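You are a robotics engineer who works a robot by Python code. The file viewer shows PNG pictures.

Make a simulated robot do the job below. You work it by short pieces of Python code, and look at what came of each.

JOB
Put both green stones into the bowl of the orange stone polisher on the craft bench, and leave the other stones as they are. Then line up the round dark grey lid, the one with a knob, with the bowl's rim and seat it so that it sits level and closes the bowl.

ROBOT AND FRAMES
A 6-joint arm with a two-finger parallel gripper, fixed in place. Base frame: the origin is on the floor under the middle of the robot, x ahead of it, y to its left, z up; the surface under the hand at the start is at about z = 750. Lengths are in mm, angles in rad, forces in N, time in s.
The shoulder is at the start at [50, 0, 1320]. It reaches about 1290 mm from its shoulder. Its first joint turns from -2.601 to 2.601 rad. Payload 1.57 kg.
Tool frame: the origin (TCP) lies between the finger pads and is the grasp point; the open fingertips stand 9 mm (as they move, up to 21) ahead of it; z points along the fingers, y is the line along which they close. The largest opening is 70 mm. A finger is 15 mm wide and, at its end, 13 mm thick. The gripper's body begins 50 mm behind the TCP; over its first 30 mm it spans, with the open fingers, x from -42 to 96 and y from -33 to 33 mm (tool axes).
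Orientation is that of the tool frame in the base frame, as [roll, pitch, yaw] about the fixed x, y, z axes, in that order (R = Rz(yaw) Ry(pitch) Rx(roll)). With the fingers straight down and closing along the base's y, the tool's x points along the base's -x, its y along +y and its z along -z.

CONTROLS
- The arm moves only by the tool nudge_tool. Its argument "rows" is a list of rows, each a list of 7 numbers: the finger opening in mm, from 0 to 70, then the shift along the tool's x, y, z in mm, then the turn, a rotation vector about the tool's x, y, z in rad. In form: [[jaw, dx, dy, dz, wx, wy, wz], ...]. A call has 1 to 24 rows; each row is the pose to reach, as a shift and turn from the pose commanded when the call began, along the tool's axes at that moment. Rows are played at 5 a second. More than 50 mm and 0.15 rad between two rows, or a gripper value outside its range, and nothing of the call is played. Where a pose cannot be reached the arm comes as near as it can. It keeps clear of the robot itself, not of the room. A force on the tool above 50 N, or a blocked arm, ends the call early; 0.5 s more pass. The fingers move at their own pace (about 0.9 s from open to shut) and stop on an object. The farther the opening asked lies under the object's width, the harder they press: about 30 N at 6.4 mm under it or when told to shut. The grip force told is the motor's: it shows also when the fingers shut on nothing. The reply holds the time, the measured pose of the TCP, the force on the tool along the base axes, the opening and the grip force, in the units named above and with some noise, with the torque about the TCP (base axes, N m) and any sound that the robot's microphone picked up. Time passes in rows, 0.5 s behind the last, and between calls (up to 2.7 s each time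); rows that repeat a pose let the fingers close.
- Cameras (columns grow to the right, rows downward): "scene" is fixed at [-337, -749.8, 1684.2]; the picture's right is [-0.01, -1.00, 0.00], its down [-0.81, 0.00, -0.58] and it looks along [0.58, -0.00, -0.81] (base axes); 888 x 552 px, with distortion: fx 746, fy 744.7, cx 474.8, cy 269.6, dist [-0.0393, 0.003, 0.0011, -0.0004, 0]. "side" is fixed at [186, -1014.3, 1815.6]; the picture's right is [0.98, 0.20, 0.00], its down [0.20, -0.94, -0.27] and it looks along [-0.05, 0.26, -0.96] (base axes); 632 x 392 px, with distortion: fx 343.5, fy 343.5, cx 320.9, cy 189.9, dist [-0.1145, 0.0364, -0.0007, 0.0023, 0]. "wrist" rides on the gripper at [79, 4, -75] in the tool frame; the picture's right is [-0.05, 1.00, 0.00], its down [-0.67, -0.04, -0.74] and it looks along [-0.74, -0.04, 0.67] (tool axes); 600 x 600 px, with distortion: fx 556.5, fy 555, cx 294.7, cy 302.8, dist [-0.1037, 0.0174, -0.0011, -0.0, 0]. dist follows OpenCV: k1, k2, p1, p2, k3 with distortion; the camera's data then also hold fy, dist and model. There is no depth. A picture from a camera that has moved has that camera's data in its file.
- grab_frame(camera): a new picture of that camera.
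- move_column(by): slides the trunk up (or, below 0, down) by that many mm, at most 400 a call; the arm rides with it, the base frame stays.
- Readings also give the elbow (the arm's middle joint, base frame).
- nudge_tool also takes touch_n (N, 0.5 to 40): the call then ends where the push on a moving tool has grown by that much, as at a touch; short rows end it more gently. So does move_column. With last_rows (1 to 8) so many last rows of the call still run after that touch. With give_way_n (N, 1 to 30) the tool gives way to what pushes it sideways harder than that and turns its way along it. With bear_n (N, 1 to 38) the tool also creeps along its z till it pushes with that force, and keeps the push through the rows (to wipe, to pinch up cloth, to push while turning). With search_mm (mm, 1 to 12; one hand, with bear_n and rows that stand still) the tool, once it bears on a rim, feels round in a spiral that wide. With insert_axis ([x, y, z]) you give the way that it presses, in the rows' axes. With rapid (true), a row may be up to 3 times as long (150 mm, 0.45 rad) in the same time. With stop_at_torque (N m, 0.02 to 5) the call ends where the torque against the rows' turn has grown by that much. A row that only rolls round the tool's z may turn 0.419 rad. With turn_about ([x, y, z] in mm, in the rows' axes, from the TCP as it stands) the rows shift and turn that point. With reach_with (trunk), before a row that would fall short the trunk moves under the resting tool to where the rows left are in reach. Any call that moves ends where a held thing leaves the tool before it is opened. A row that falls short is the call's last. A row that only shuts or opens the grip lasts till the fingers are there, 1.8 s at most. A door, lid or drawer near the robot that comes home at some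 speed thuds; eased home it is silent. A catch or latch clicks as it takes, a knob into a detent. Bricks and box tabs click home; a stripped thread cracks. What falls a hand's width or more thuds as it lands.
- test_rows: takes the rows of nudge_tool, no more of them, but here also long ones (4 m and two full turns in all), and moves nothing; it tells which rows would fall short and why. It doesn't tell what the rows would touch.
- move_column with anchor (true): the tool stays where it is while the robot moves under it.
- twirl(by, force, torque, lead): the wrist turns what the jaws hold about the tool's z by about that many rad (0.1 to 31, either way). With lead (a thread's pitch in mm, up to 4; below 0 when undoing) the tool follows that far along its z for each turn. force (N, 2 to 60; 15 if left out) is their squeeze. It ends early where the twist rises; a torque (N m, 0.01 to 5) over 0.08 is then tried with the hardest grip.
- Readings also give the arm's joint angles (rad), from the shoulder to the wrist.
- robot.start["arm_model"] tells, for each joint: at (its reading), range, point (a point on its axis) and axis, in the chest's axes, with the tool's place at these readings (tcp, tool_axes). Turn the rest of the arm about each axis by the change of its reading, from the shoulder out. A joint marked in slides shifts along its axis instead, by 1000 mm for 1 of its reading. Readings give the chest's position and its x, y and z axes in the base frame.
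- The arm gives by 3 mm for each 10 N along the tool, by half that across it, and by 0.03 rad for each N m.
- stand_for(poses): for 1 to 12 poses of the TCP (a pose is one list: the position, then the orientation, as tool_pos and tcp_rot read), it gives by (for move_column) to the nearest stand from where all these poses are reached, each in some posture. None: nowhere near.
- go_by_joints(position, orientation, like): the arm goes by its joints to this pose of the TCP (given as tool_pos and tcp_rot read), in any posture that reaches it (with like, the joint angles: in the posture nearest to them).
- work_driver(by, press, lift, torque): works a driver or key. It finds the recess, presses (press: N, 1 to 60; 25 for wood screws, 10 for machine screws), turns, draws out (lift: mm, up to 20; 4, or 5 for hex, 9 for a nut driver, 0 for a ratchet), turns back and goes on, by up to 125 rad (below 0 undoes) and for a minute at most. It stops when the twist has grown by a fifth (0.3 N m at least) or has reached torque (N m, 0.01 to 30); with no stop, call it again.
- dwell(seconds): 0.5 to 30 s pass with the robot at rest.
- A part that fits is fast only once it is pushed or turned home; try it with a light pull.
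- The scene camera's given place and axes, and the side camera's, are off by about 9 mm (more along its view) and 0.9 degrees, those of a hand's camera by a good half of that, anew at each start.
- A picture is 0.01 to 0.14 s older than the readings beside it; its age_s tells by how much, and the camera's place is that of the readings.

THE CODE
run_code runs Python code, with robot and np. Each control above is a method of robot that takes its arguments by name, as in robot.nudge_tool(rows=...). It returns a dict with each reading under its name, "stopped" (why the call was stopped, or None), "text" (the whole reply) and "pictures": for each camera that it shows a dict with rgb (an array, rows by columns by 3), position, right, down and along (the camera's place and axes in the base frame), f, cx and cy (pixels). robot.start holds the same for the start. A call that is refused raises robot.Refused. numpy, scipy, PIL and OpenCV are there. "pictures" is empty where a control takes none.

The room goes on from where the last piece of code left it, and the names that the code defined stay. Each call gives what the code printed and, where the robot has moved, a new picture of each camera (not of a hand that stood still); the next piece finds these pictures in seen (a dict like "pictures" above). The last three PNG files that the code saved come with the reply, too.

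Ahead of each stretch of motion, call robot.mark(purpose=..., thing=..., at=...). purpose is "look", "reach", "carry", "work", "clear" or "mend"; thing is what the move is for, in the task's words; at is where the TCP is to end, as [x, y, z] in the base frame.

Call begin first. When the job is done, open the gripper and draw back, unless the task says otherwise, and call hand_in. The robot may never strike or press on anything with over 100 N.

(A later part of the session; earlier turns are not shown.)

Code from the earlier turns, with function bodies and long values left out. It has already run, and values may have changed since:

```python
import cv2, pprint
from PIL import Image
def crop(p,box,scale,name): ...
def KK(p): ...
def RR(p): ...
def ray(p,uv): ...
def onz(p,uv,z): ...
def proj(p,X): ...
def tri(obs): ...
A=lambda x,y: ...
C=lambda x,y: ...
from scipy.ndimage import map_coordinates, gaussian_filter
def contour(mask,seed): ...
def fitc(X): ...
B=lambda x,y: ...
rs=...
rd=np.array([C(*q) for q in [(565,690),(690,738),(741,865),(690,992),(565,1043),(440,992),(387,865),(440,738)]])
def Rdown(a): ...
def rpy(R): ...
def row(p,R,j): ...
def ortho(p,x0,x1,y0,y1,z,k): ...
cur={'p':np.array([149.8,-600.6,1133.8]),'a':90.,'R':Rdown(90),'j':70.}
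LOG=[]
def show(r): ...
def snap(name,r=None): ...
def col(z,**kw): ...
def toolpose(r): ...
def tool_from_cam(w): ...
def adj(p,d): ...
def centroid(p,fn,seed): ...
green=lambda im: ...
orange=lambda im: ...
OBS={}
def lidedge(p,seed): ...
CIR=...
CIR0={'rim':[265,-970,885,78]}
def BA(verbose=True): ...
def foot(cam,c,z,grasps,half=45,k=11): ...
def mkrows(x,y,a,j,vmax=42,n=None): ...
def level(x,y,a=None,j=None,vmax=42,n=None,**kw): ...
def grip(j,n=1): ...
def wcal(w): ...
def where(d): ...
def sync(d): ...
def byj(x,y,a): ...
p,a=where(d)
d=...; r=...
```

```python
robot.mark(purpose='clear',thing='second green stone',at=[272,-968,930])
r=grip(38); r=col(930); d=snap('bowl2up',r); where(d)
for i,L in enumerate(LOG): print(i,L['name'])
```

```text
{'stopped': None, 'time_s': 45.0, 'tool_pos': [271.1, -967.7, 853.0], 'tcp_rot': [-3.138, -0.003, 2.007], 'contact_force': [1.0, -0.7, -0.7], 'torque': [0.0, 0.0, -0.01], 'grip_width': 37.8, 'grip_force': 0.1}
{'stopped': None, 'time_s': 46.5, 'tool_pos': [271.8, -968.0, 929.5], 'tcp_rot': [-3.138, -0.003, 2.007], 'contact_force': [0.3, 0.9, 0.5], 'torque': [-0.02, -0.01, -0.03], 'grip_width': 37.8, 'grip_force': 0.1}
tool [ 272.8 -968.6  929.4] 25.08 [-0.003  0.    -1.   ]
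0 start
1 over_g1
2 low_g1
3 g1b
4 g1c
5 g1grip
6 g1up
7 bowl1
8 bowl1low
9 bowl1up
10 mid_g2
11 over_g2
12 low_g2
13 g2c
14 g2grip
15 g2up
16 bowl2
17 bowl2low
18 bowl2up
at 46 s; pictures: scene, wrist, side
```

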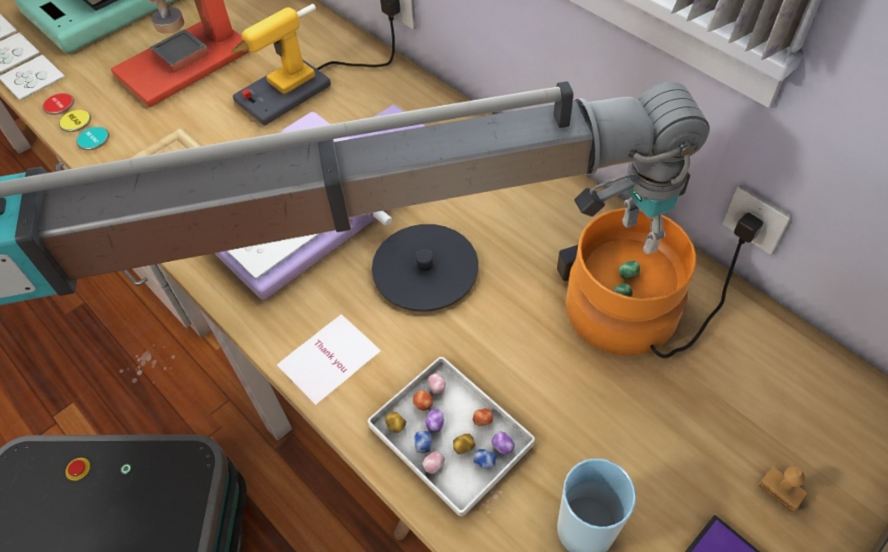

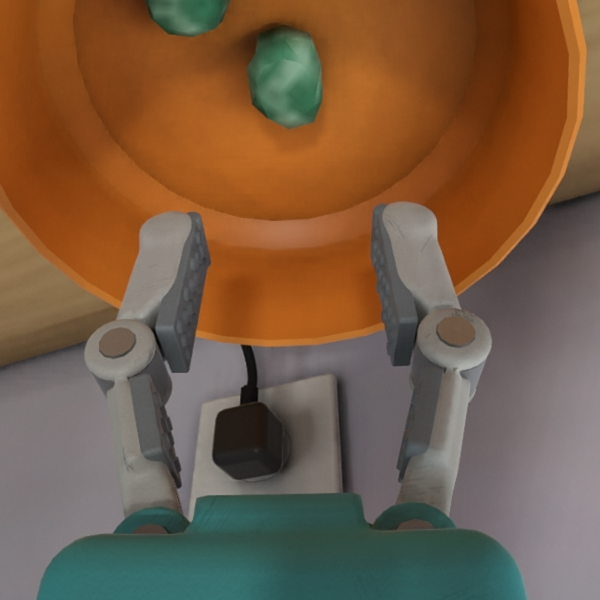

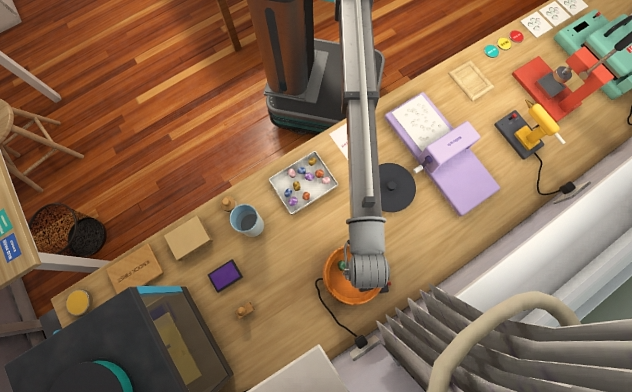

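```python
W=lambda i:LOG[i]['wrist']
gold=lambda im:(im[...,0]-im[...,2]>25)
OBS['g2']+=[(12,centroid(W(12),green,(287,150))[0],2),(13,centroid(W(13),green,(280,240))[0],3)]
OBS['gold2']+=[(12,centroid(W(12),gold,(495,150))[0],2),(13,centroid(W(13),gold,(530,240))[0],3)]
OBS['c3']+=[(12,(158,164),2.5),(13,(124,260),3)]; OBS['c2']+=[(15,(411,171),1.5),(10,(229,42),1.5),(13,(470,447),2)]
OBS['blue2']+=[(15,(368,53),1.5)]; OBS['pur2']+=[(15,(410,98),1.5)]; OBS['or2']+=[(15,(495,47),1.5)]
OBS['c1']+=[(6,(371,125.5),1.5)]; OBS['card1']+=[(6,(530,129),1)]; OBS['pink1']+=[(6,(382,46),1.5)]; OBS['crank']+=[(6,(490,395.5),1.5)]
def edgepts(cam,c,z,r,angs,feat,span=5,thr=.15):
    out=[]
    F=gaussian_filter(feat(cam['rgb'].astype(float)),.7)
    for t in np.radians(angs):
        rr=np.linspace(r-span,r+span,81); Q=np.c_[c[0]+rr*np.cos(t),c[1]+rr*np.sin(t),np.full(81,z)]
        Yc=(Q-cam['position'])@RR(cam).T
        if (np.abs(Yc[:,:2]/Yc[:,2:]).max()>1) or Yc[:,2].min()<0: continue
        uv=proj(cam,Q); H,Wd=F.shape
        if uv.min()<2 or uv[:,0].max()>Wd-3 or uv[:,1].max()>H-3: continue
        v=map_coordinates(F,uv[:,::-1].T,order=3,prefilter=False); g=-np.gradient(v); i=g.argmax()
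        if 8<i<72 and v[:i].max()-v[i:].min()>thr: out.append(uv[i])
    return np.array(out)
ofeat=lambda im:(im[...,0]-im[...,1])/(im[...,0]+im[...,1]+1)*2
def nofinger(uv): return uv[~(((uv[:,1]>190)&(((uv[:,0]>78)&(uv[:,0]<245))|((uv[:,0]>335)&(uv[:,0]<498))))|((uv[:,1]>485)&(uv[:,0]>35)&(uv[:,0]<530)))]
CIR['rimo']=[]; CIR0['rimo']=[264,-967,885.5,78.5]; ims=[]
for i in (7,8,9,10,16,17,18):
    cam=wcal(W(i)); a0=LOG[i]['a']-90 if i not in (7,10) else {7:-39,10:-50}[i]
    uv=nofinger(edgepts(cam,(264,-967.3),885.5,78,a0+np.arange(-85,86,3) if i!=10 else a0+np.arange(-50,50,3),ofeat))
    CIR['rimo'].append((i,uv,2.5)); print(i,len(uv),fitc(onz(cam,uv,885.5)))
    im=cam['rgb'].copy(); [cv2.circle(im,tuple(np.round(q).astype(int)),2,(0,0,255),-1) for q in uv]; ims.append(im)
lfeat=lambda im:-(im[...,0]-im[...,2])/(im[...,0]+im[...,2]+1)*2
CIR['lid']=[]; CIR0['lid']=[338,-672,760,81]
for i in (0,1,3,6):
    cam=wcal(W(i)); uv=edgepts(cam,(338,-672),760,81,np.arange(0,360,8),lfeat,span=7)
    if i: uv=nofinger(uv)
    CIR['lid'].append((i,uv,2.5)); print(i,len(uv),fitc(onz(cam,uv,760)))
    im=cam['rgb'].copy(); [cv2.circle(im,tuple(np.round(q).astype(int)),2,(255,0,0),-1) for q in uv]; ims.append(im)
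ims.append(ims[-1]*0)
Image.fromarray(np.vstack([np.hstack(ims[k:k+4]) for k in (0,4,8)])).save('a.png')
cams,T,X,Y,Z=BA()
crop(W(3),(290,340,600,520),4,'b.png')
```

```text
7 11 [ 265.687 -968.073   75.93     0.109]
8 5 [ 263.68  -965.904   78.457    0.025]
9 14 [ 269.366 -970.679   73.692    0.704]
Traceback (most recent call last):
  File "code27", line 27, in <module>
    CIR['rimo'].append((i,uv,2.5)); print(i,len(uv),fitc(onz(cam,uv,885.5)))
                                                         ~~~^^^^^^^^^^^^^^
  File "code2", line 13, in onz
    d=ray(p,uv); o=np.array(p['position']); t=(z-o[2])/d[...,2]
  File "code2", line 9, in ray
    n=cv2.undistortPoints(np.array(uv,float).reshape(-1,1,2),KK(p),np.array(p['dist'],float)).reshape(-1,2)
      ~~~~~~~~~~~~~~~~~~~^^^^^^^^^^^^^^^^^^^^^^^^^^^^^^^^^^^^^^^^^^^^^^^^^^^^^^^^^^^^^^^^^^^^
cv2.error: OpenCV(4.12.0) /io/opencv/modules/calib3d/src/undistort.dispatch.cpp:347: error: (-215:Assertion failed) CV_IS_MAT(_src) && CV_IS_MAT(_dst) && (_src->rows == 1 || _src->cols == 1) && (_dst->rows == 1 || _dst->cols == 1) && _src->cols + _src->rows - 1 == _dst->rows + _dst->cols - 1 && (CV_MAT_TYPE(_src->type) == CV_32FC2 || CV_MAT_TYPE(_src->type) == CV_64FC2) && (CV_MAT_TYPE(_dst->type) == CV_32FC2 || CV_MAT_TYPE(_dst->type) == CV_64FC2) in function 'cvUndistortPointsInternal'
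at 46 s; pictures: none, as the robot has not moved
```

```python
CIR['rimo']=[]; ims=[]
def fmask(i):
    j=LOG[i]['r']['grip_width'] if LOG[i]['r'] else {7:25.2,10:31.7}[i]; e=(j-31.7)*2.9
    m=np.zeros((600,600),np.uint8)
    cv2.fillPoly(m,[np.array([(155-e,210),(215-e,208),(224-e,258),(207-e,366),(188-e,372),(192,500),(125,520),(120-e,385),(100-e,350),(130-e,315)],np.int32),np.array([(358+e,203),(420+e,200),(445+e,305),(474+e,335),(458+e,385),(450,510),(390,510),(388+e,365),(374+e,362),(357+e,255)],np.int32)],1)
    cv2.fillPoly(m,[np.array([(30,600),(60,540),(130,510),(195,494),(362,492),(440,505),(500,535),(530,600)],np.int32)],1)
    return cv2.dilate(m,np.ones((17,17),np.uint8))
def keep(i,uv):
    if len(uv)==0: return uv
    m=fmask(i); return uv[m[uv[:,1].round().astype(int),uv[:,0].round().astype(int)]==0]
for i in (7,8,9,10,16,17,18):
    cam=wcal(W(i)); v=np.array([264,-967.3])-cam['position'][:2]; a0=np.degrees(np.arctan2(v[1],v[0]))
    uv=keep(i,edgepts(cam,(264,-967.3),885.5,78,a0+np.arange(-120,121,3) if i!=10 else a0+np.arange(-90,90,3),ofeat,span=5 if i!=10 else 12))
    if len(uv)<3: continue
    CIR['rimo'].append((i,uv,2.5)); print(i,len(uv),fitc(onz(cam,uv,885.5)))
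    im=cam['rgb'].copy(); [cv2.circle(im,tuple(map(int,np.round(q))),2,(0,0,255),-1) for q in uv]; ims.append(im)
lfeat=lambda im:-(im[...,0]-im[...,2])/(im[...,0]+im[...,2]+1)*2
CIR['lid']=[]; CIR0['lid']=[338,-672,760,81]
for i in (0,1,3,6):
    cam=wcal(W(i)); uv=edgepts(cam,(338,-672),760,81,np.arange(0,360,8),lfeat,span=8)
    if i: uv=keep(i,uv)
    CIR['lid'].append((i,uv,2.5)); print(i,len(uv),fitc(onz(cam,uv,760)))
    im=cam['rgb'].copy(); [cv2.circle(im,tuple(map(int,np.round(q))),2,(255,0,0),-1) for q in uv]; ims.append(im)
while len(ims)<12: ims.append(ims[-1]*0)
Image.fromarray(np.vstack([np.hstack(ims[k:k+4]) for k in (0,4,8)])).save('a.png')
cams,T,X,Y,Z=BA()
crop(W(3),(290,340,600,520),4,'b.png')
```

```text
7 37 [ 264.312 -967.733   77.14     0.226]
8 8 [ 264.335 -966.779   78.113    0.199]
9 41 [ 264.791 -969.555   77.469    0.487]
10 14 [ 266.653 -973.048   65.403    0.498]
16 46 [ 266.894 -971.668   76.193    1.165]
17 8 [ 265.352 -969.595   76.547    0.177]
18 40 [ 267.163 -969.941   75.813    1.343]
0 45 [ 335.516 -670.609   81.176    0.21 ]
1 37 [ 336.967 -672.74    81.202    0.161]
3 29 [ 332.314 -671.843   79.875    0.29 ]
6 30 [ 336.96  -673.094   81.007    0.599]
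rms 0.624904736745536 max 3.588142906099989 [[-5.286  3.637 -7.4   -0.005 -0.001 -0.006]
 [ 0.008 -1.347  3.174  0.002  0.002  0.006]
 [ 1.597 -1.422 -6.224  0.003  0.     0.002]]
g1 [ 104.1 -733.5  760.2] [1.1 0.5 3.8]
g2 [ -11.5 -729.4  760.7] [0.5 0.7 3.5]
pink1 [ 133.  -694.6  762.9] [1.4 0.6 4.2]
or1 [ 107.2 -676.1  763.8] [1.3 0.7 4.1]
or2 [  82.2 -757.3  762.4] [0.8 0.6 3.7]
pur1 [  77.8 -693.   762.7] [1.2 0.7 4. ]
gold1 [  75.9 -640.5  763. ] [1.4 0.9 4.6]
gold2 [  45.7 -731.7  759.8] [0.7 0.7 3.5]
blue1 [  48.7 -678.   761.2] [1.3 0.8 4.6]
blue2 [  23.2 -759.   761.8] [0.7 0.7 3.8]
pink2 [  19.3 -692.4  761.8] [1.2 0.8 4.6]
pur2 [  45.3 -783.2  761.5] [0.8 0.8 3.8]
c1 [ 172.4 -700.7  765. ] [0.9 0.6 3.4]
c2 [  48.9 -824.   765.1] [0.6 0.7 3.4]
c3 [ -46.9 -728.7  764.5] [0.6 0.7 3.4]
c4 [  76.7 -605.2  765. ] [0.9 0.8 3.5]
card1 [ 192.8 -612.8  750.6] [1.2 0.8 3.6]
card2 [ 255.9 -549.5  750.6] [1.2 0.9 3.6]
knob [ 338.6 -672.5  782.7] [1.9 0.9 4.2]
crank [ 402.6 -615.9  789.3] [1.8 1.1 3.6]
cap36 [  8.8  28.7 -17.7] [0.9 0.3 3.4]
cap70 [  9.2  45.5 -28.5] [0.9 0.4 3.4]
tip [ 7.7 18.1 18.9] [0.2 0.2 3.3]
root [  7.2  19.5 -13.3] [0.2 0.2 3.3]
rim [ 264.  -968.5  885.9   77.7] [1.7 1.2 3.9 0.4]
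rimo [ 265.8 -970.8  884.9   77.4] [0.6 0.8 3.4 0.5]
lid [ 338.6 -672.7  758.6   81.7] [1.4 0.9 3.6 0.4]
[ 150.2 -599.6 1133.3] [-3.141  0.001 -3.14 ]
[ 110.7 -716.6 1134.2] [3.136 0.003 3.071]
[ 110.7 -717.2  834.8] [3.137 0.001 3.069]
[ 104.2 -733.8  834.8] [3.138 0.003 3.07 ]
[ 105.  -733.8  776.6] [3.137 0.002 3.07 ]
[ 105.3 -733.4  776.8] [3.137 0.002 3.07 ]
[ 104.8 -733.4  939.8] [3.136 0.001 3.07 ]
[ 231.9 -952.   939.1] [ 3.139 -0.001  2.455]
[ 231.4 -951.7  853.8] [ 3.137 -0.002  2.456]
[ 232.3 -952.1  929.7] [ 3.139 -0.001  2.456]
[  71.7 -801.7  930.9] [ 3.141 -0.001  1.872]
[ -10.  -729.6  929.9] [3.136 0.003 1.575]
[ -11.  -729.3  813.7] [3.138 0.003 1.576]
[  -9.8 -729.6  776.3] [3.137 0.003 1.576]
[  -8.6 -729.4  776.7] [-3.138  0.003  1.575]
[  -9.8 -730.6  938.9] [-3.138  0.003  1.575]
[ 272.2 -967.1  938.2] [-3.14  -0.001  2.009]
[ 271.1 -968.7  853.9] [-3.139 -0.001  2.007]
[ 272.2 -968.4  930.2] [-3.138 -0.002  2.008]
at 46 s; pictures: b.png
```

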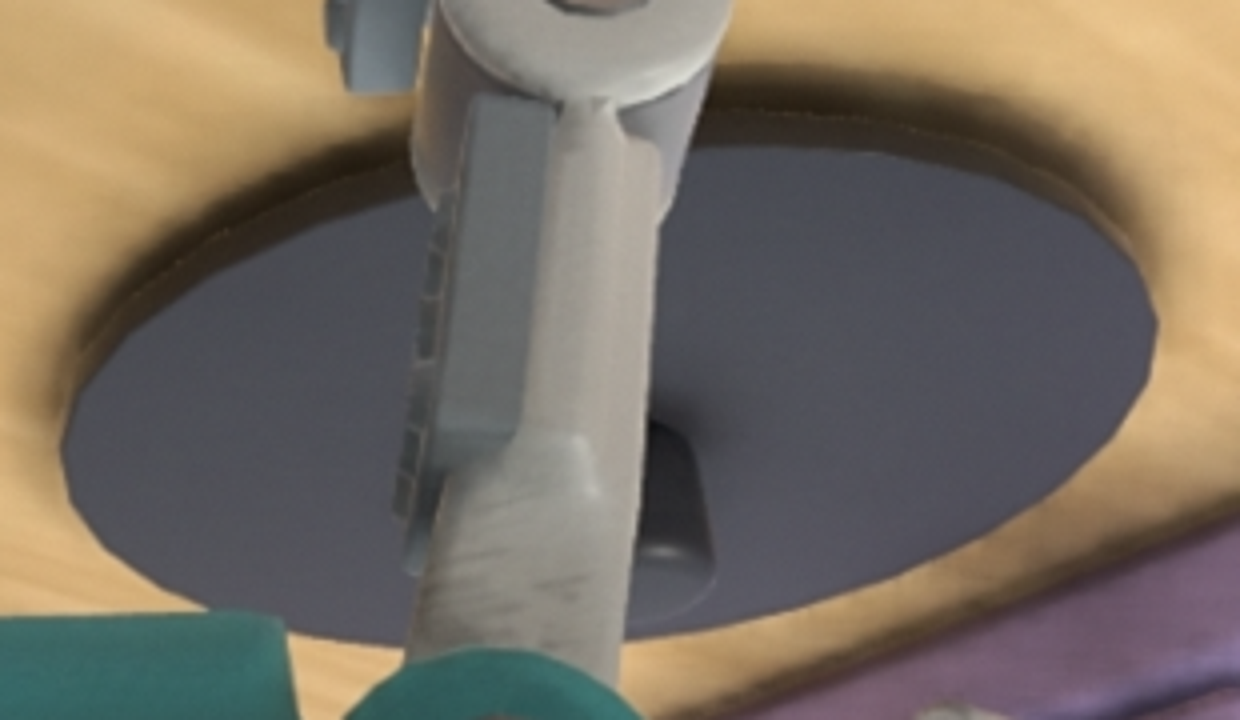

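View /workdir/runs/start0/a.png

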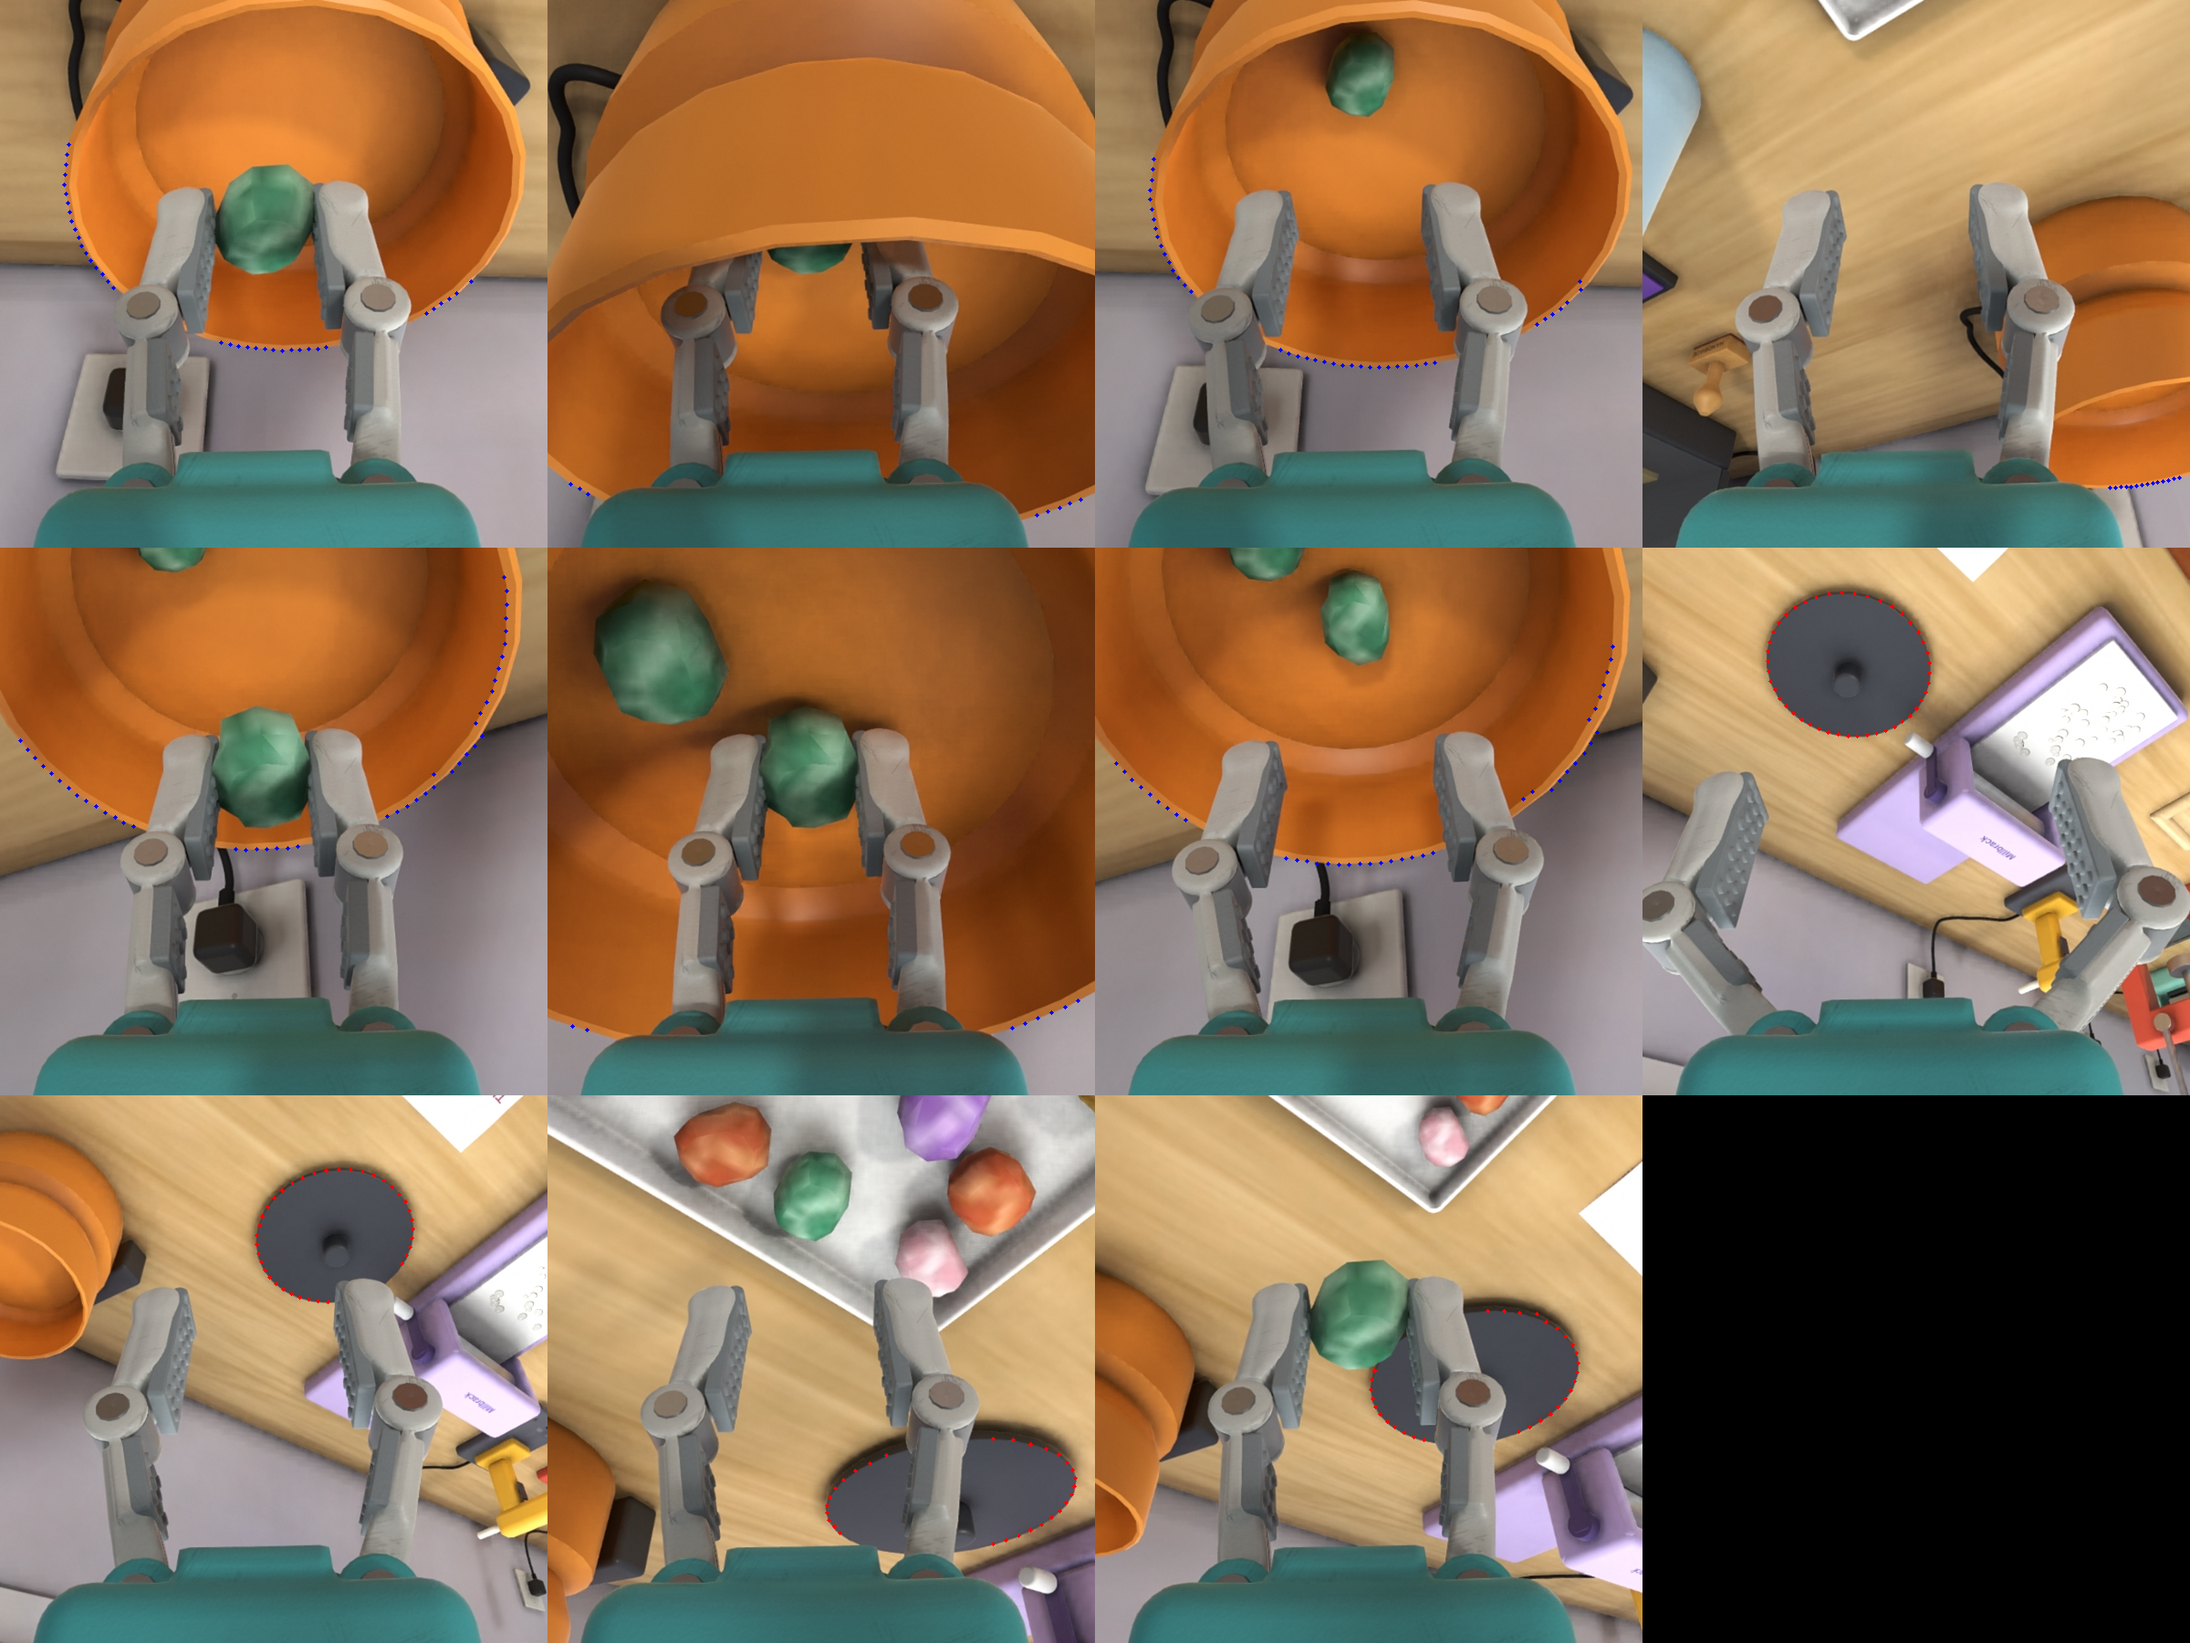

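```python
ofeat=lambda im:-np.clip(im[...,2]/(im[...,0]+1),.33,.48)*3
ifeat=lambda im:-np.log(im[...,1]+5)
CIR['rimo']=[]; CIR['rimi']=[]; CIR0['rimi']=[264,-967,885,75]; ims=[]
for i in (7,8,9,10,16,17,18):
    cam=cams[i]; c0=(265,-968.5); v=np.array(c0)-cam['position'][:2]; a0=np.degrees(np.arctan2(v[1],v[0]))
    uv=keep(i,edgepts(cam,c0,885,78.5,a0+np.arange(-116,117,4) if i!=10 else a0+np.arange(-90,90,6),ofeat,span=5 if i!=10 else 12))
    im=cam['rgb'].copy()
    if len(uv)>2:
        CIR['rimo'].append((i,uv,2.5)); print(i,len(uv),fitc(onz(cam,uv,885))); [cv2.circle(im,tuple(map(int,np.round(q))),2,(0,0,255),-1) for q in uv]
    if i in (7,8,9,16,18):
        uv=edgepts(cam,c0,885,75,np.arange(0,360,5),ifeat,span=3.5,thr=.12)
        uv=keep(i,uv)
        if i==8: uv=np.array([(20,343),(80,313),(150,288),(290,266),(400,260),(480,270),(560,284)],float)[:0]
        if len(uv)>3:
            for _ in range(2):
                Q=onz(cam,uv,885); c=fitc(Q); uv=uv[abs(np.linalg.norm(Q[:,:2]-c[:2],axis=1)-c[2])<1.0]
            CIR['rimi'].append((i,uv,2.5)); print('  inner',len(uv),fitc(onz(cam,uv,885))); [cv2.circle(im,tuple(map(int,np.round(q))),2,(0,255,0),-1) for q in uv]
    if i in (7,9,16,18): ims.append(im)
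Image.fromarray(np.vstack([np.hstack(ims[:2]),np.hstack(ims[2:])])).save('a.png')
cams,T,X,Y,Z=BA(False)
print(Z,Y,X['knob'],X['card1'])
```

```text
7 42 [ 264.819 -968.648   77.958    0.215]
  inner 41 [ 265.244 -968.877   74.244    0.181]
8 6 [ 264.379 -968.187   77.824    0.088]
9 37 [ 265.098 -968.746   78.077    0.187]
  inner 46 [ 265.443 -968.71    74.423    0.19 ]
10 7 [ 264.403 -969.815   75.208    0.406]
16 33 [ 265.181 -967.261   79.518    0.303]
  inner 28 [ 265.486 -967.781   75.465    0.138]
17 6 [ 263.86  -967.667   79.154    0.061]
18 32 [ 265.621 -967.78    79.165    0.376]
  inner 30 [ 265.91  -968.266   75.131    0.158]
{'rim': array([ 265.563, -967.883,  884.68 ,   77.737]), 'rimo': array([ 266.098, -968.371,  884.293,   78.795]), 'lid': array([ 338.982, -671.137,  758.302,   81.729]), 'rimi': array([ 266.055, -968.277,  884.964,   74.546])} {'cap36': array([  8.638,  28.614, -17.352]), 'cap70': array([  8.721,  45.57 , -27.944]), 'tip': array([ 7.686, 18.063, 18.977]), 'root': array([  7.211,  19.432, -13.1  ])} [ 339.264 -671.017  781.956] [ 192.806 -611.945  750.547]
at 46 s; pictures: a.png
```

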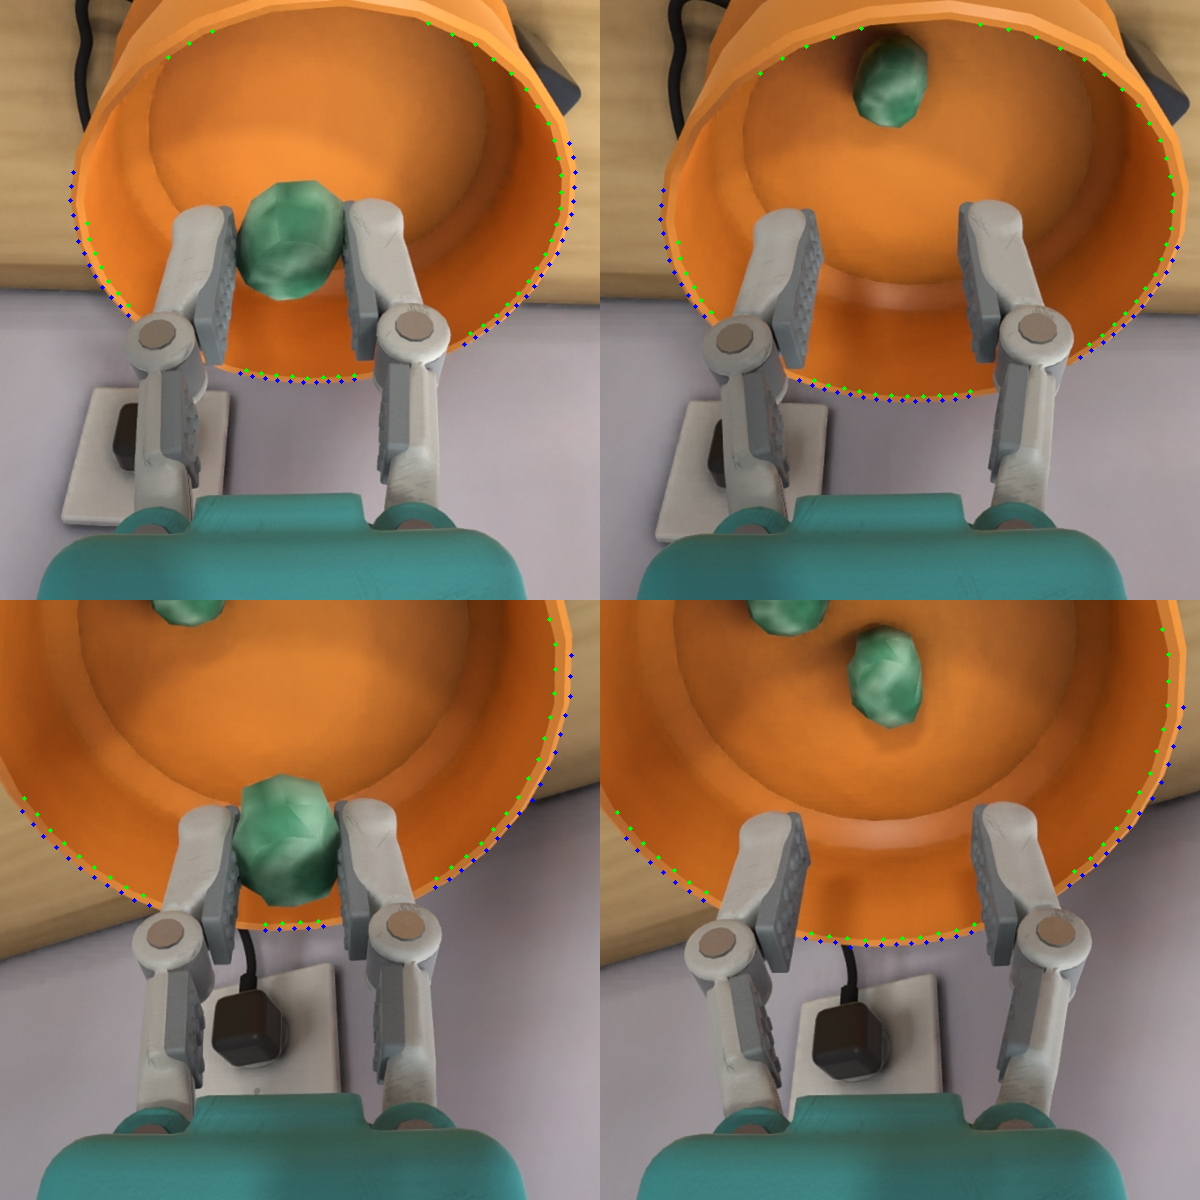

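```python
robot.mark(purpose='reach',thing='round dark grey lid with a knob',at=[339,-671,784])
r=byj(339.1,-671.1,25); d=snap('over_lid',r); p,a=where(d)
r=col(812); d=snap('low_lid',r); p,a=where(d)
foot(wcal(d['wrist']),X['knob'],782,[(p[0],p[1],a,r['grip_width'])]).point(lambda v:min(255,int(255*(v/255)**.6))).save('a.png')
```

```text
{'stopped': None, 'time_s': 48.5, 'tool_pos': [338.7, -672.2, 930.1], 'tcp_rot': [-3.138, -0.003, 2.007], 'contact_force': [0.8, 0.5, -0.1], 'torque': [0.0, 0.04, 0.0], 'grip_width': 37.8, 'grip_force': 0.1}
[1.164, 0.0, 0.134, 0.117, -0.002, -1.573, -0.03] [ 1.164  0.     0.138  0.113  0.    -1.571 -0.03 ]
tool [ 339.4 -670.9  930.4] 25.02 [-0.002 -0.001 -1.   ]
{'stopped': None, 'time_s': 50.4, 'tool_pos': [339.3, -670.2, 811.6], 'tcp_rot': [-3.138, -0.003, 2.007], 'contact_force': [-0.1, 0.7, -0.9], 'torque': [-0.01, -0.02, -0.02], 'grip_width': 37.8, 'grip_force': 0.0}
tool [ 339.2 -670.3  812.3] 24.99 [-0.001 -0.002 -1.   ]
at 50 s; pictures: scene, wrist, side, a.png
```

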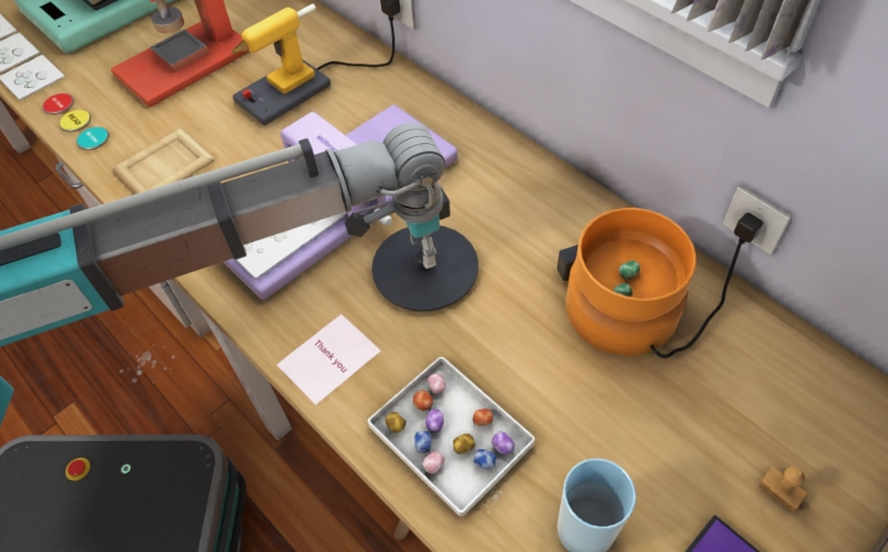

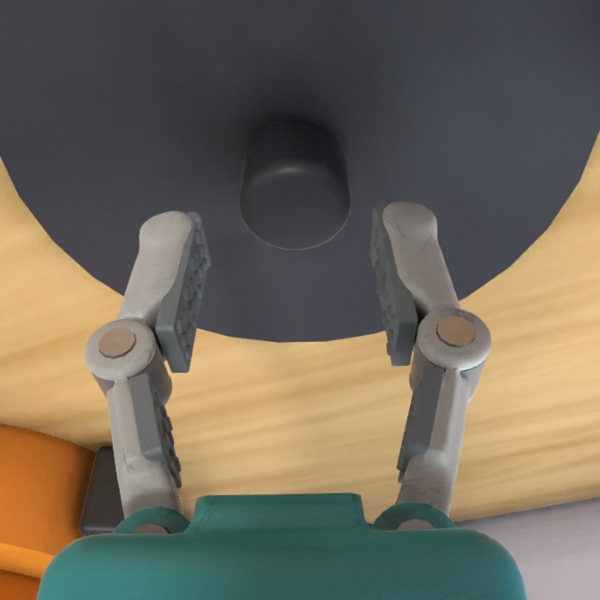

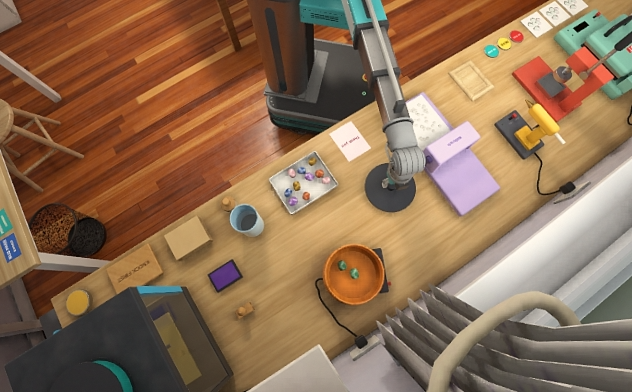

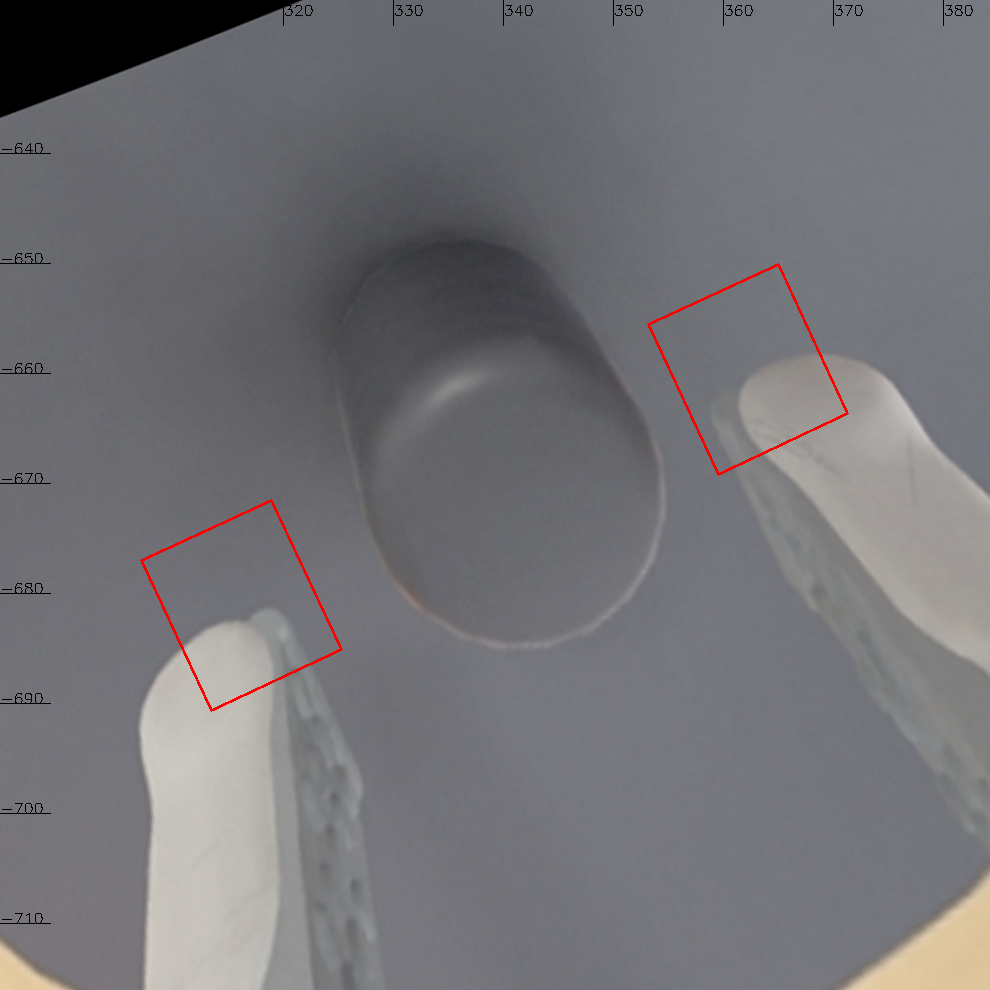

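```python
i=len(LOG)-1; cam=wcal(W(i))
lf2=lambda im:-im[...,0]/255
uv=keep(i,edgepts(cam,(340,-671),760,81,np.arange(0,360,3),lf2,span=8))
for z in (756,758,760,762,764): print(z,fitc(onz(cam,uv,z)))
CIR['lid'].append((i,uv,2.5))
kt=np.array([(240,200),(246,222),(268,243),(296,249.5),(325,243),(345,222),(350,200)],float)
for z in (778,780,782): print('knob',z,fitc(onz(cam,kt,z)))
kb=np.array([(250,140),(265,122),(292,115),(320,122),(339,142)],float)
for z in (758,760,762,764): print('base',z,fitc(onz(cam,kb,z)))
```

```text
756 [ 342.045 -673.693   84.52     0.171]
758 [ 341.546 -672.46    83.255    0.168]
760 [ 341.046 -671.228   81.99     0.166]
762 [ 340.547 -669.996   80.725    0.163]
764 [ 340.047 -668.764   79.46     0.161]
knob 778 [ 342.602 -674.195   13.905    0.24 ]
knob 780 [ 341.994 -672.711   13.656    0.236]
knob 782 [ 341.386 -671.227   13.407    0.232]
base 758 [ 341.378 -672.458   13.155    0.128]
base 760 [ 340.881 -671.226   12.955    0.126]
base 762 [ 340.384 -669.994   12.755    0.124]
base 764 [ 339.888 -668.762   12.555    0.122]
at 50 s; pictures: none, as the robot has not moved
```

```python
r=col(784,touch_n=4); d=snap('lid_c',r); where(d)
if not r['stopped']:
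    r=robot.nudge_tool(rows=[row([340.7,-671.5,cur['p'][2]],cur['R'],15)]*4); cur['p'][:2]=[340.7,-671.5]; cur['j']=15; show(r)
    d=snap('lid_grip',r); where(d)
def lid_in_tool(i,zt=23.5):
    cam=wcal(W(i)); p,R=tool_from_cam(W(i)); q=dict(cam); Rt=Rdown(0)
    q['position']=Rt@R.T@(cam['position']-p); q['right'],q['down'],q['along']=RR(cam)@R@Rt.T
    uv=keep(i,edgepts(q,(0,0),-zt,81.5,np.arange(0,360,2),lf2,span=9,thr=.1)); return q,uv,fitc(onz(q,uv,-zt))
print(lid_in_tool(len(LOG)-1)[2])
```

```text
{'stopped': None, 'time_s': 52.7, 'tool_pos': [338.8, -671.6, 784.9], 'tcp_rot': [-3.138, -0.003, 2.007], 'contact_force': [-0.1, -0.7, -0.6], 'torque': [-0.01, 0.01, 0.03], 'grip_width': 37.8, 'grip_force': 0.0}
tool [ 338.4 -669.6  785.3] 25.0 [-0.003  0.001 -1.   ]
{'stopped': None, 'time_s': 53.6, 'tool_pos': [341.4, -672.1, 784.6], 'tcp_rot': [-3.138, -0.003, 2.007], 'contact_force': [-0.6, -0.3, 1.3], 'torque': [-0.02, 0.01, 0.0], 'grip_width': 27.9, 'grip_force': 30.1}
tool [ 341.2 -672.7  784.5] 24.98 [-0.002  0.001 -1.   ]
[ 0.164  1.838 80.669  0.166]
at 54 s; pictures: scene, wrist, side
```

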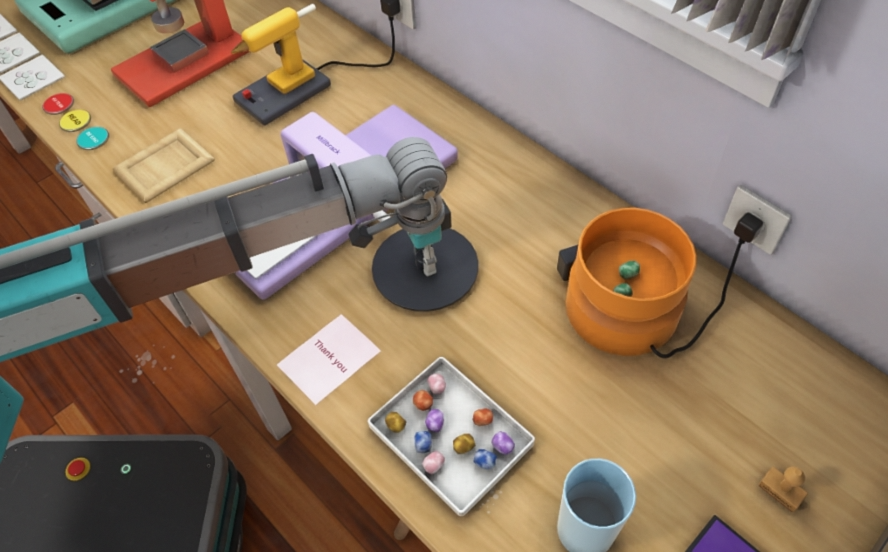

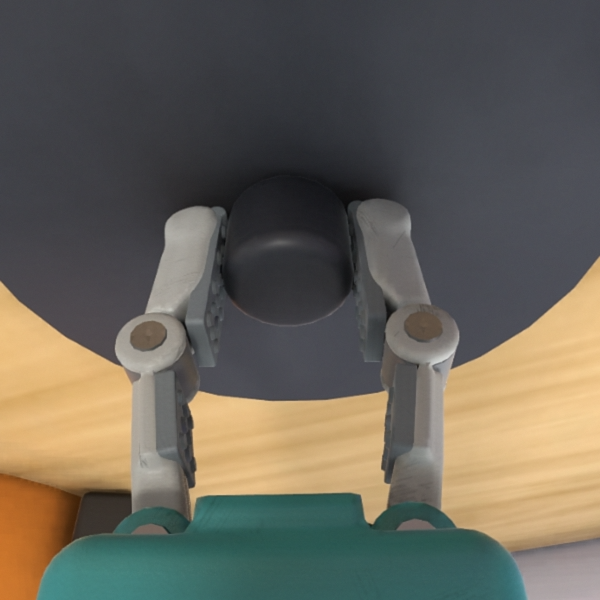

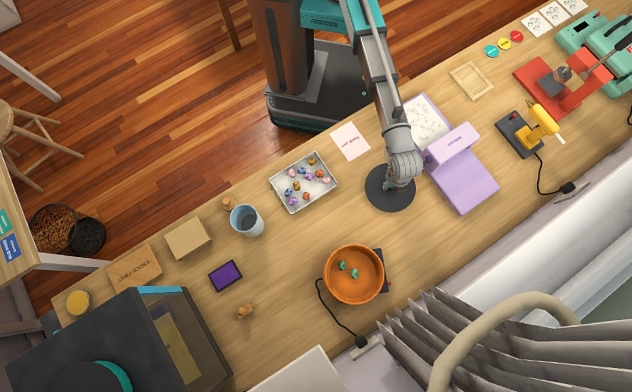

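```python
print(X['crank'],np.linalg.norm(X['crank'][:2]-Z['lid'][:2]))
robot.mark(purpose='carry',thing='round dark grey lid with a knob',at=[266,-969,913])
r=col(795); d=snap('lid_up1',r); print(lid_in_tool(len(LOG)-1)[2])
r=level(325,-712,vmax=25)
r=col(936); d=snap('lid_up2',r); where(d); print(lid_in_tool(len(LOG)-1)[2])
crop(d['scene'],(370,130,560,300),5,'a.png')
```

```text
[ 402.66  -614.247  789.294] 85.38901659445415
{'stopped': None, 'time_s': 54.3, 'tool_pos': [340.3, -672.3, 795.3], 'tcp_rot': [-3.138, -0.003, 2.007], 'contact_force': [-0.9, 0.3, -0.5], 'torque': [0.0, -0.03, -0.01], 'grip_width': 27.9, 'grip_force': 30.6}
[ 0.196  1.813 80.628  0.163]
{'stopped': None, 'time_s': 55.5, 'tool_pos': [324.0, -711.9, 795.6], 'tcp_rot': [-3.138, -0.003, 2.007], 'contact_force': [-0.2, 0.1, -1.2], 'torque': [0.01, 0.0, -0.04], 'grip_width': 27.9, 'grip_force': 29.9}
{'stopped': None, 'time_s': 57.6, 'tool_pos': [324.1, -712.8, 935.7], 'tcp_rot': [-3.138, -0.003, 2.007], 'contact_force': [-1.1, 0.0, -0.6], 'torque': [-0.02, 0.01, 0.02], 'grip_width': 27.9, 'grip_force': 30.0}
tool [ 325.4 -711.8  936.8] 25.06 [-0.002  0.002 -1.   ]
[ 0.177  1.981 80.703  0.171]
at 58 s; pictures: scene, wrist, side, a.png
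```

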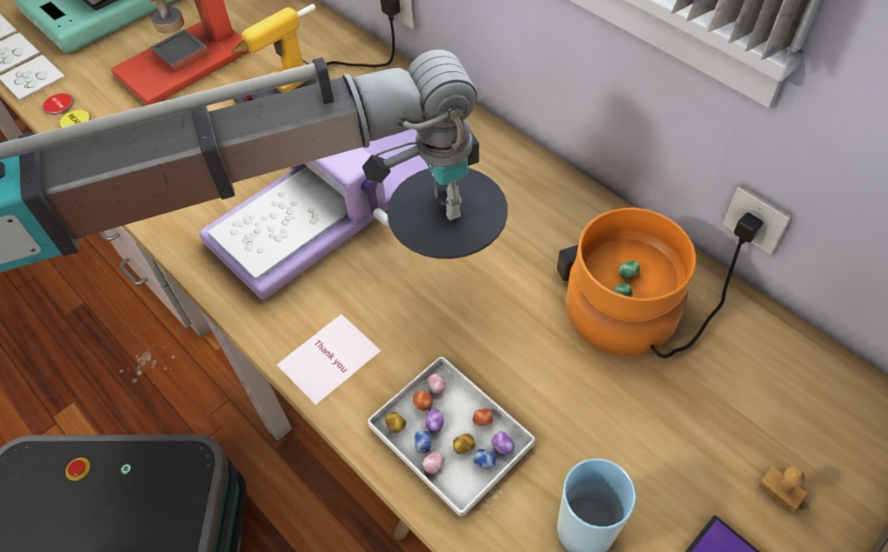

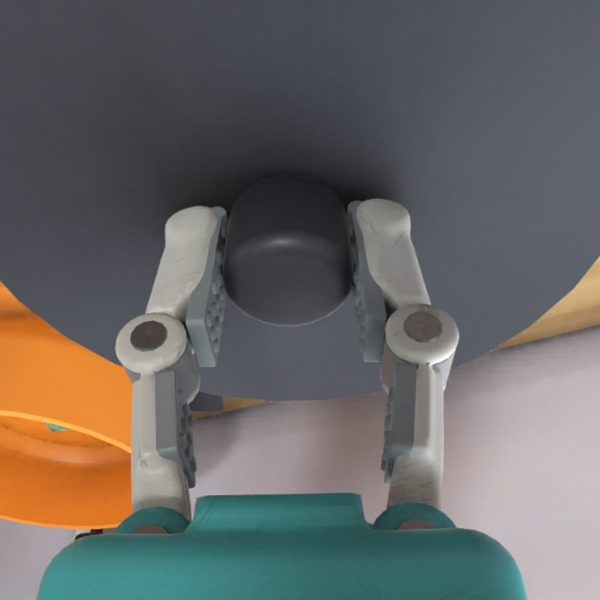

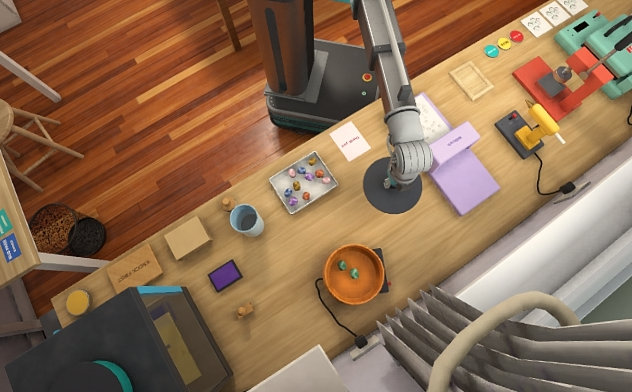

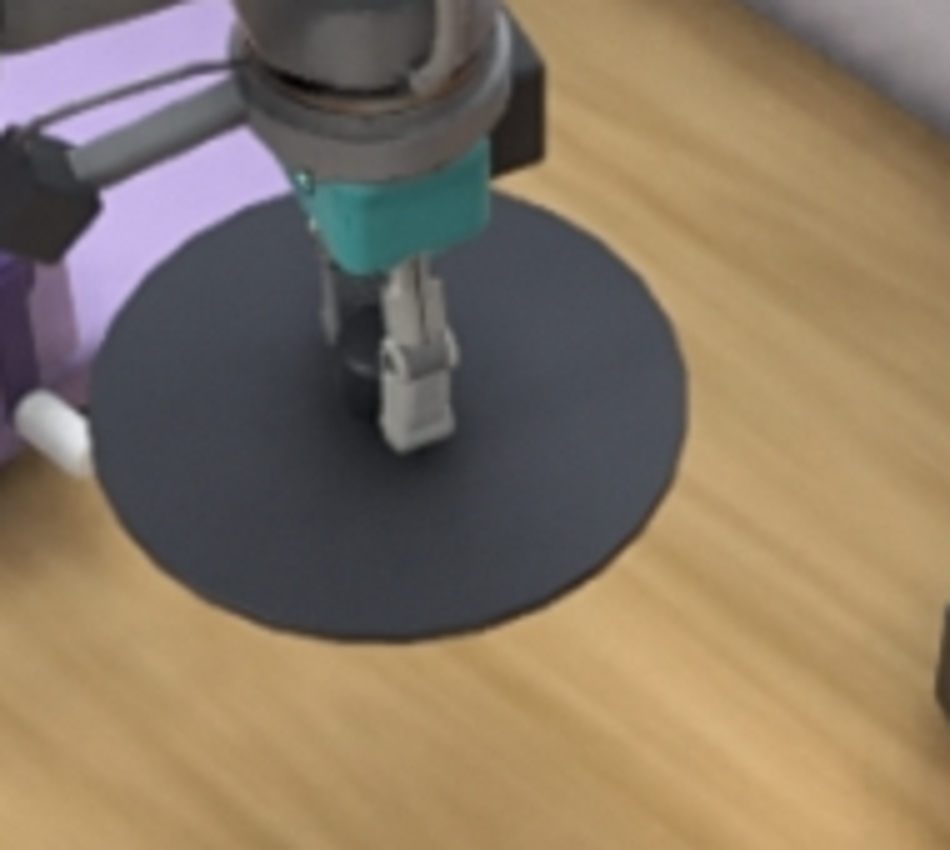

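```python
cb=(Z['rimo'][:2]+Z['rimi'][:2])/2
est=[cb-T[i][0][:2]+[272,-968] for i in (16,17,18)]; print(cb,est)
tgt=(np.mean(est,0)+cb)/2-np.array([-.37,1.26]); print(tgt)
r=byj(tgt[0],tgt[1],25); d=snap('lid_over',r); where(d); print(lid_in_tool(len(LOG)-1)[2])
def lidfit(d,zs):
    for nm,k in (('sc','scene'),('sd','side')):
        cam=dict(cams[nm]); cam['rgb']=np.mean([robot.grab_frame(camera=k)['pictures'][k]['rgb'] for _ in range(3)],0).astype(np.uint8) if d is None else d[k]['rgb']
        c0=cur['p'][:2] if d is None else d['p'][:2]
        uv=edgepts(cam,c0,zs,81.5,np.arange(0,360,3),lf2,span=8,thr=.12)
        for th in (3,1.5,1):
            Q=onz(cam,uv,zs); c=fitc(Q); uv=uv[abs(np.linalg.norm(Q[:,:2]-c[:2],axis=1)-c[2])<th]
        print(nm,len(uv),fitc(onz(cam,uv,zs)))
lidfit(d,911)
print('rim',fitc(onz(cams['sc'],rs,884.7)),fitc(onz(cams['sd'],rd,884.7)))
crop(d['scene'],(540,170,740,370),5,'a.png')
```

```text
[ 266.077 -968.324] [array([ 265.8  , -968.147]), array([ 266.73 , -967.658]), array([ 265.962, -967.412])]
[ 266.49  -969.292]
{'stopped': None, 'time_s': 59.5, 'tool_pos': [265.5, -968.5, 935.4], 'tcp_rot': [-3.138, -0.003, 2.007], 'contact_force': [0.0, -0.1, -0.1], 'torque': [0.02, 0.0, 0.0], 'grip_width': 27.9, 'grip_force': 29.7}
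[1.351, 0.0, 0.264, 0.25, -0.002, -1.573, -0.216] [ 1.351  0.     0.269  0.244  0.    -1.571 -0.217]
tool [ 266.6 -969.8  936.2] 25.16 [-0.002  0.001 -1.   ]
[ 0.183  1.75  80.563  0.174]
sc 50 [ 263.959 -968.078   82.602    0.49 ]
sd 66 [ 266.416 -967.939   82.039    0.437]
rim [ 265.531 -967.781   77.671    0.471] [ 265.562 -968.297   77.865    0.82 ]
at 59 s; pictures: scene, wrist, side, a.png
```

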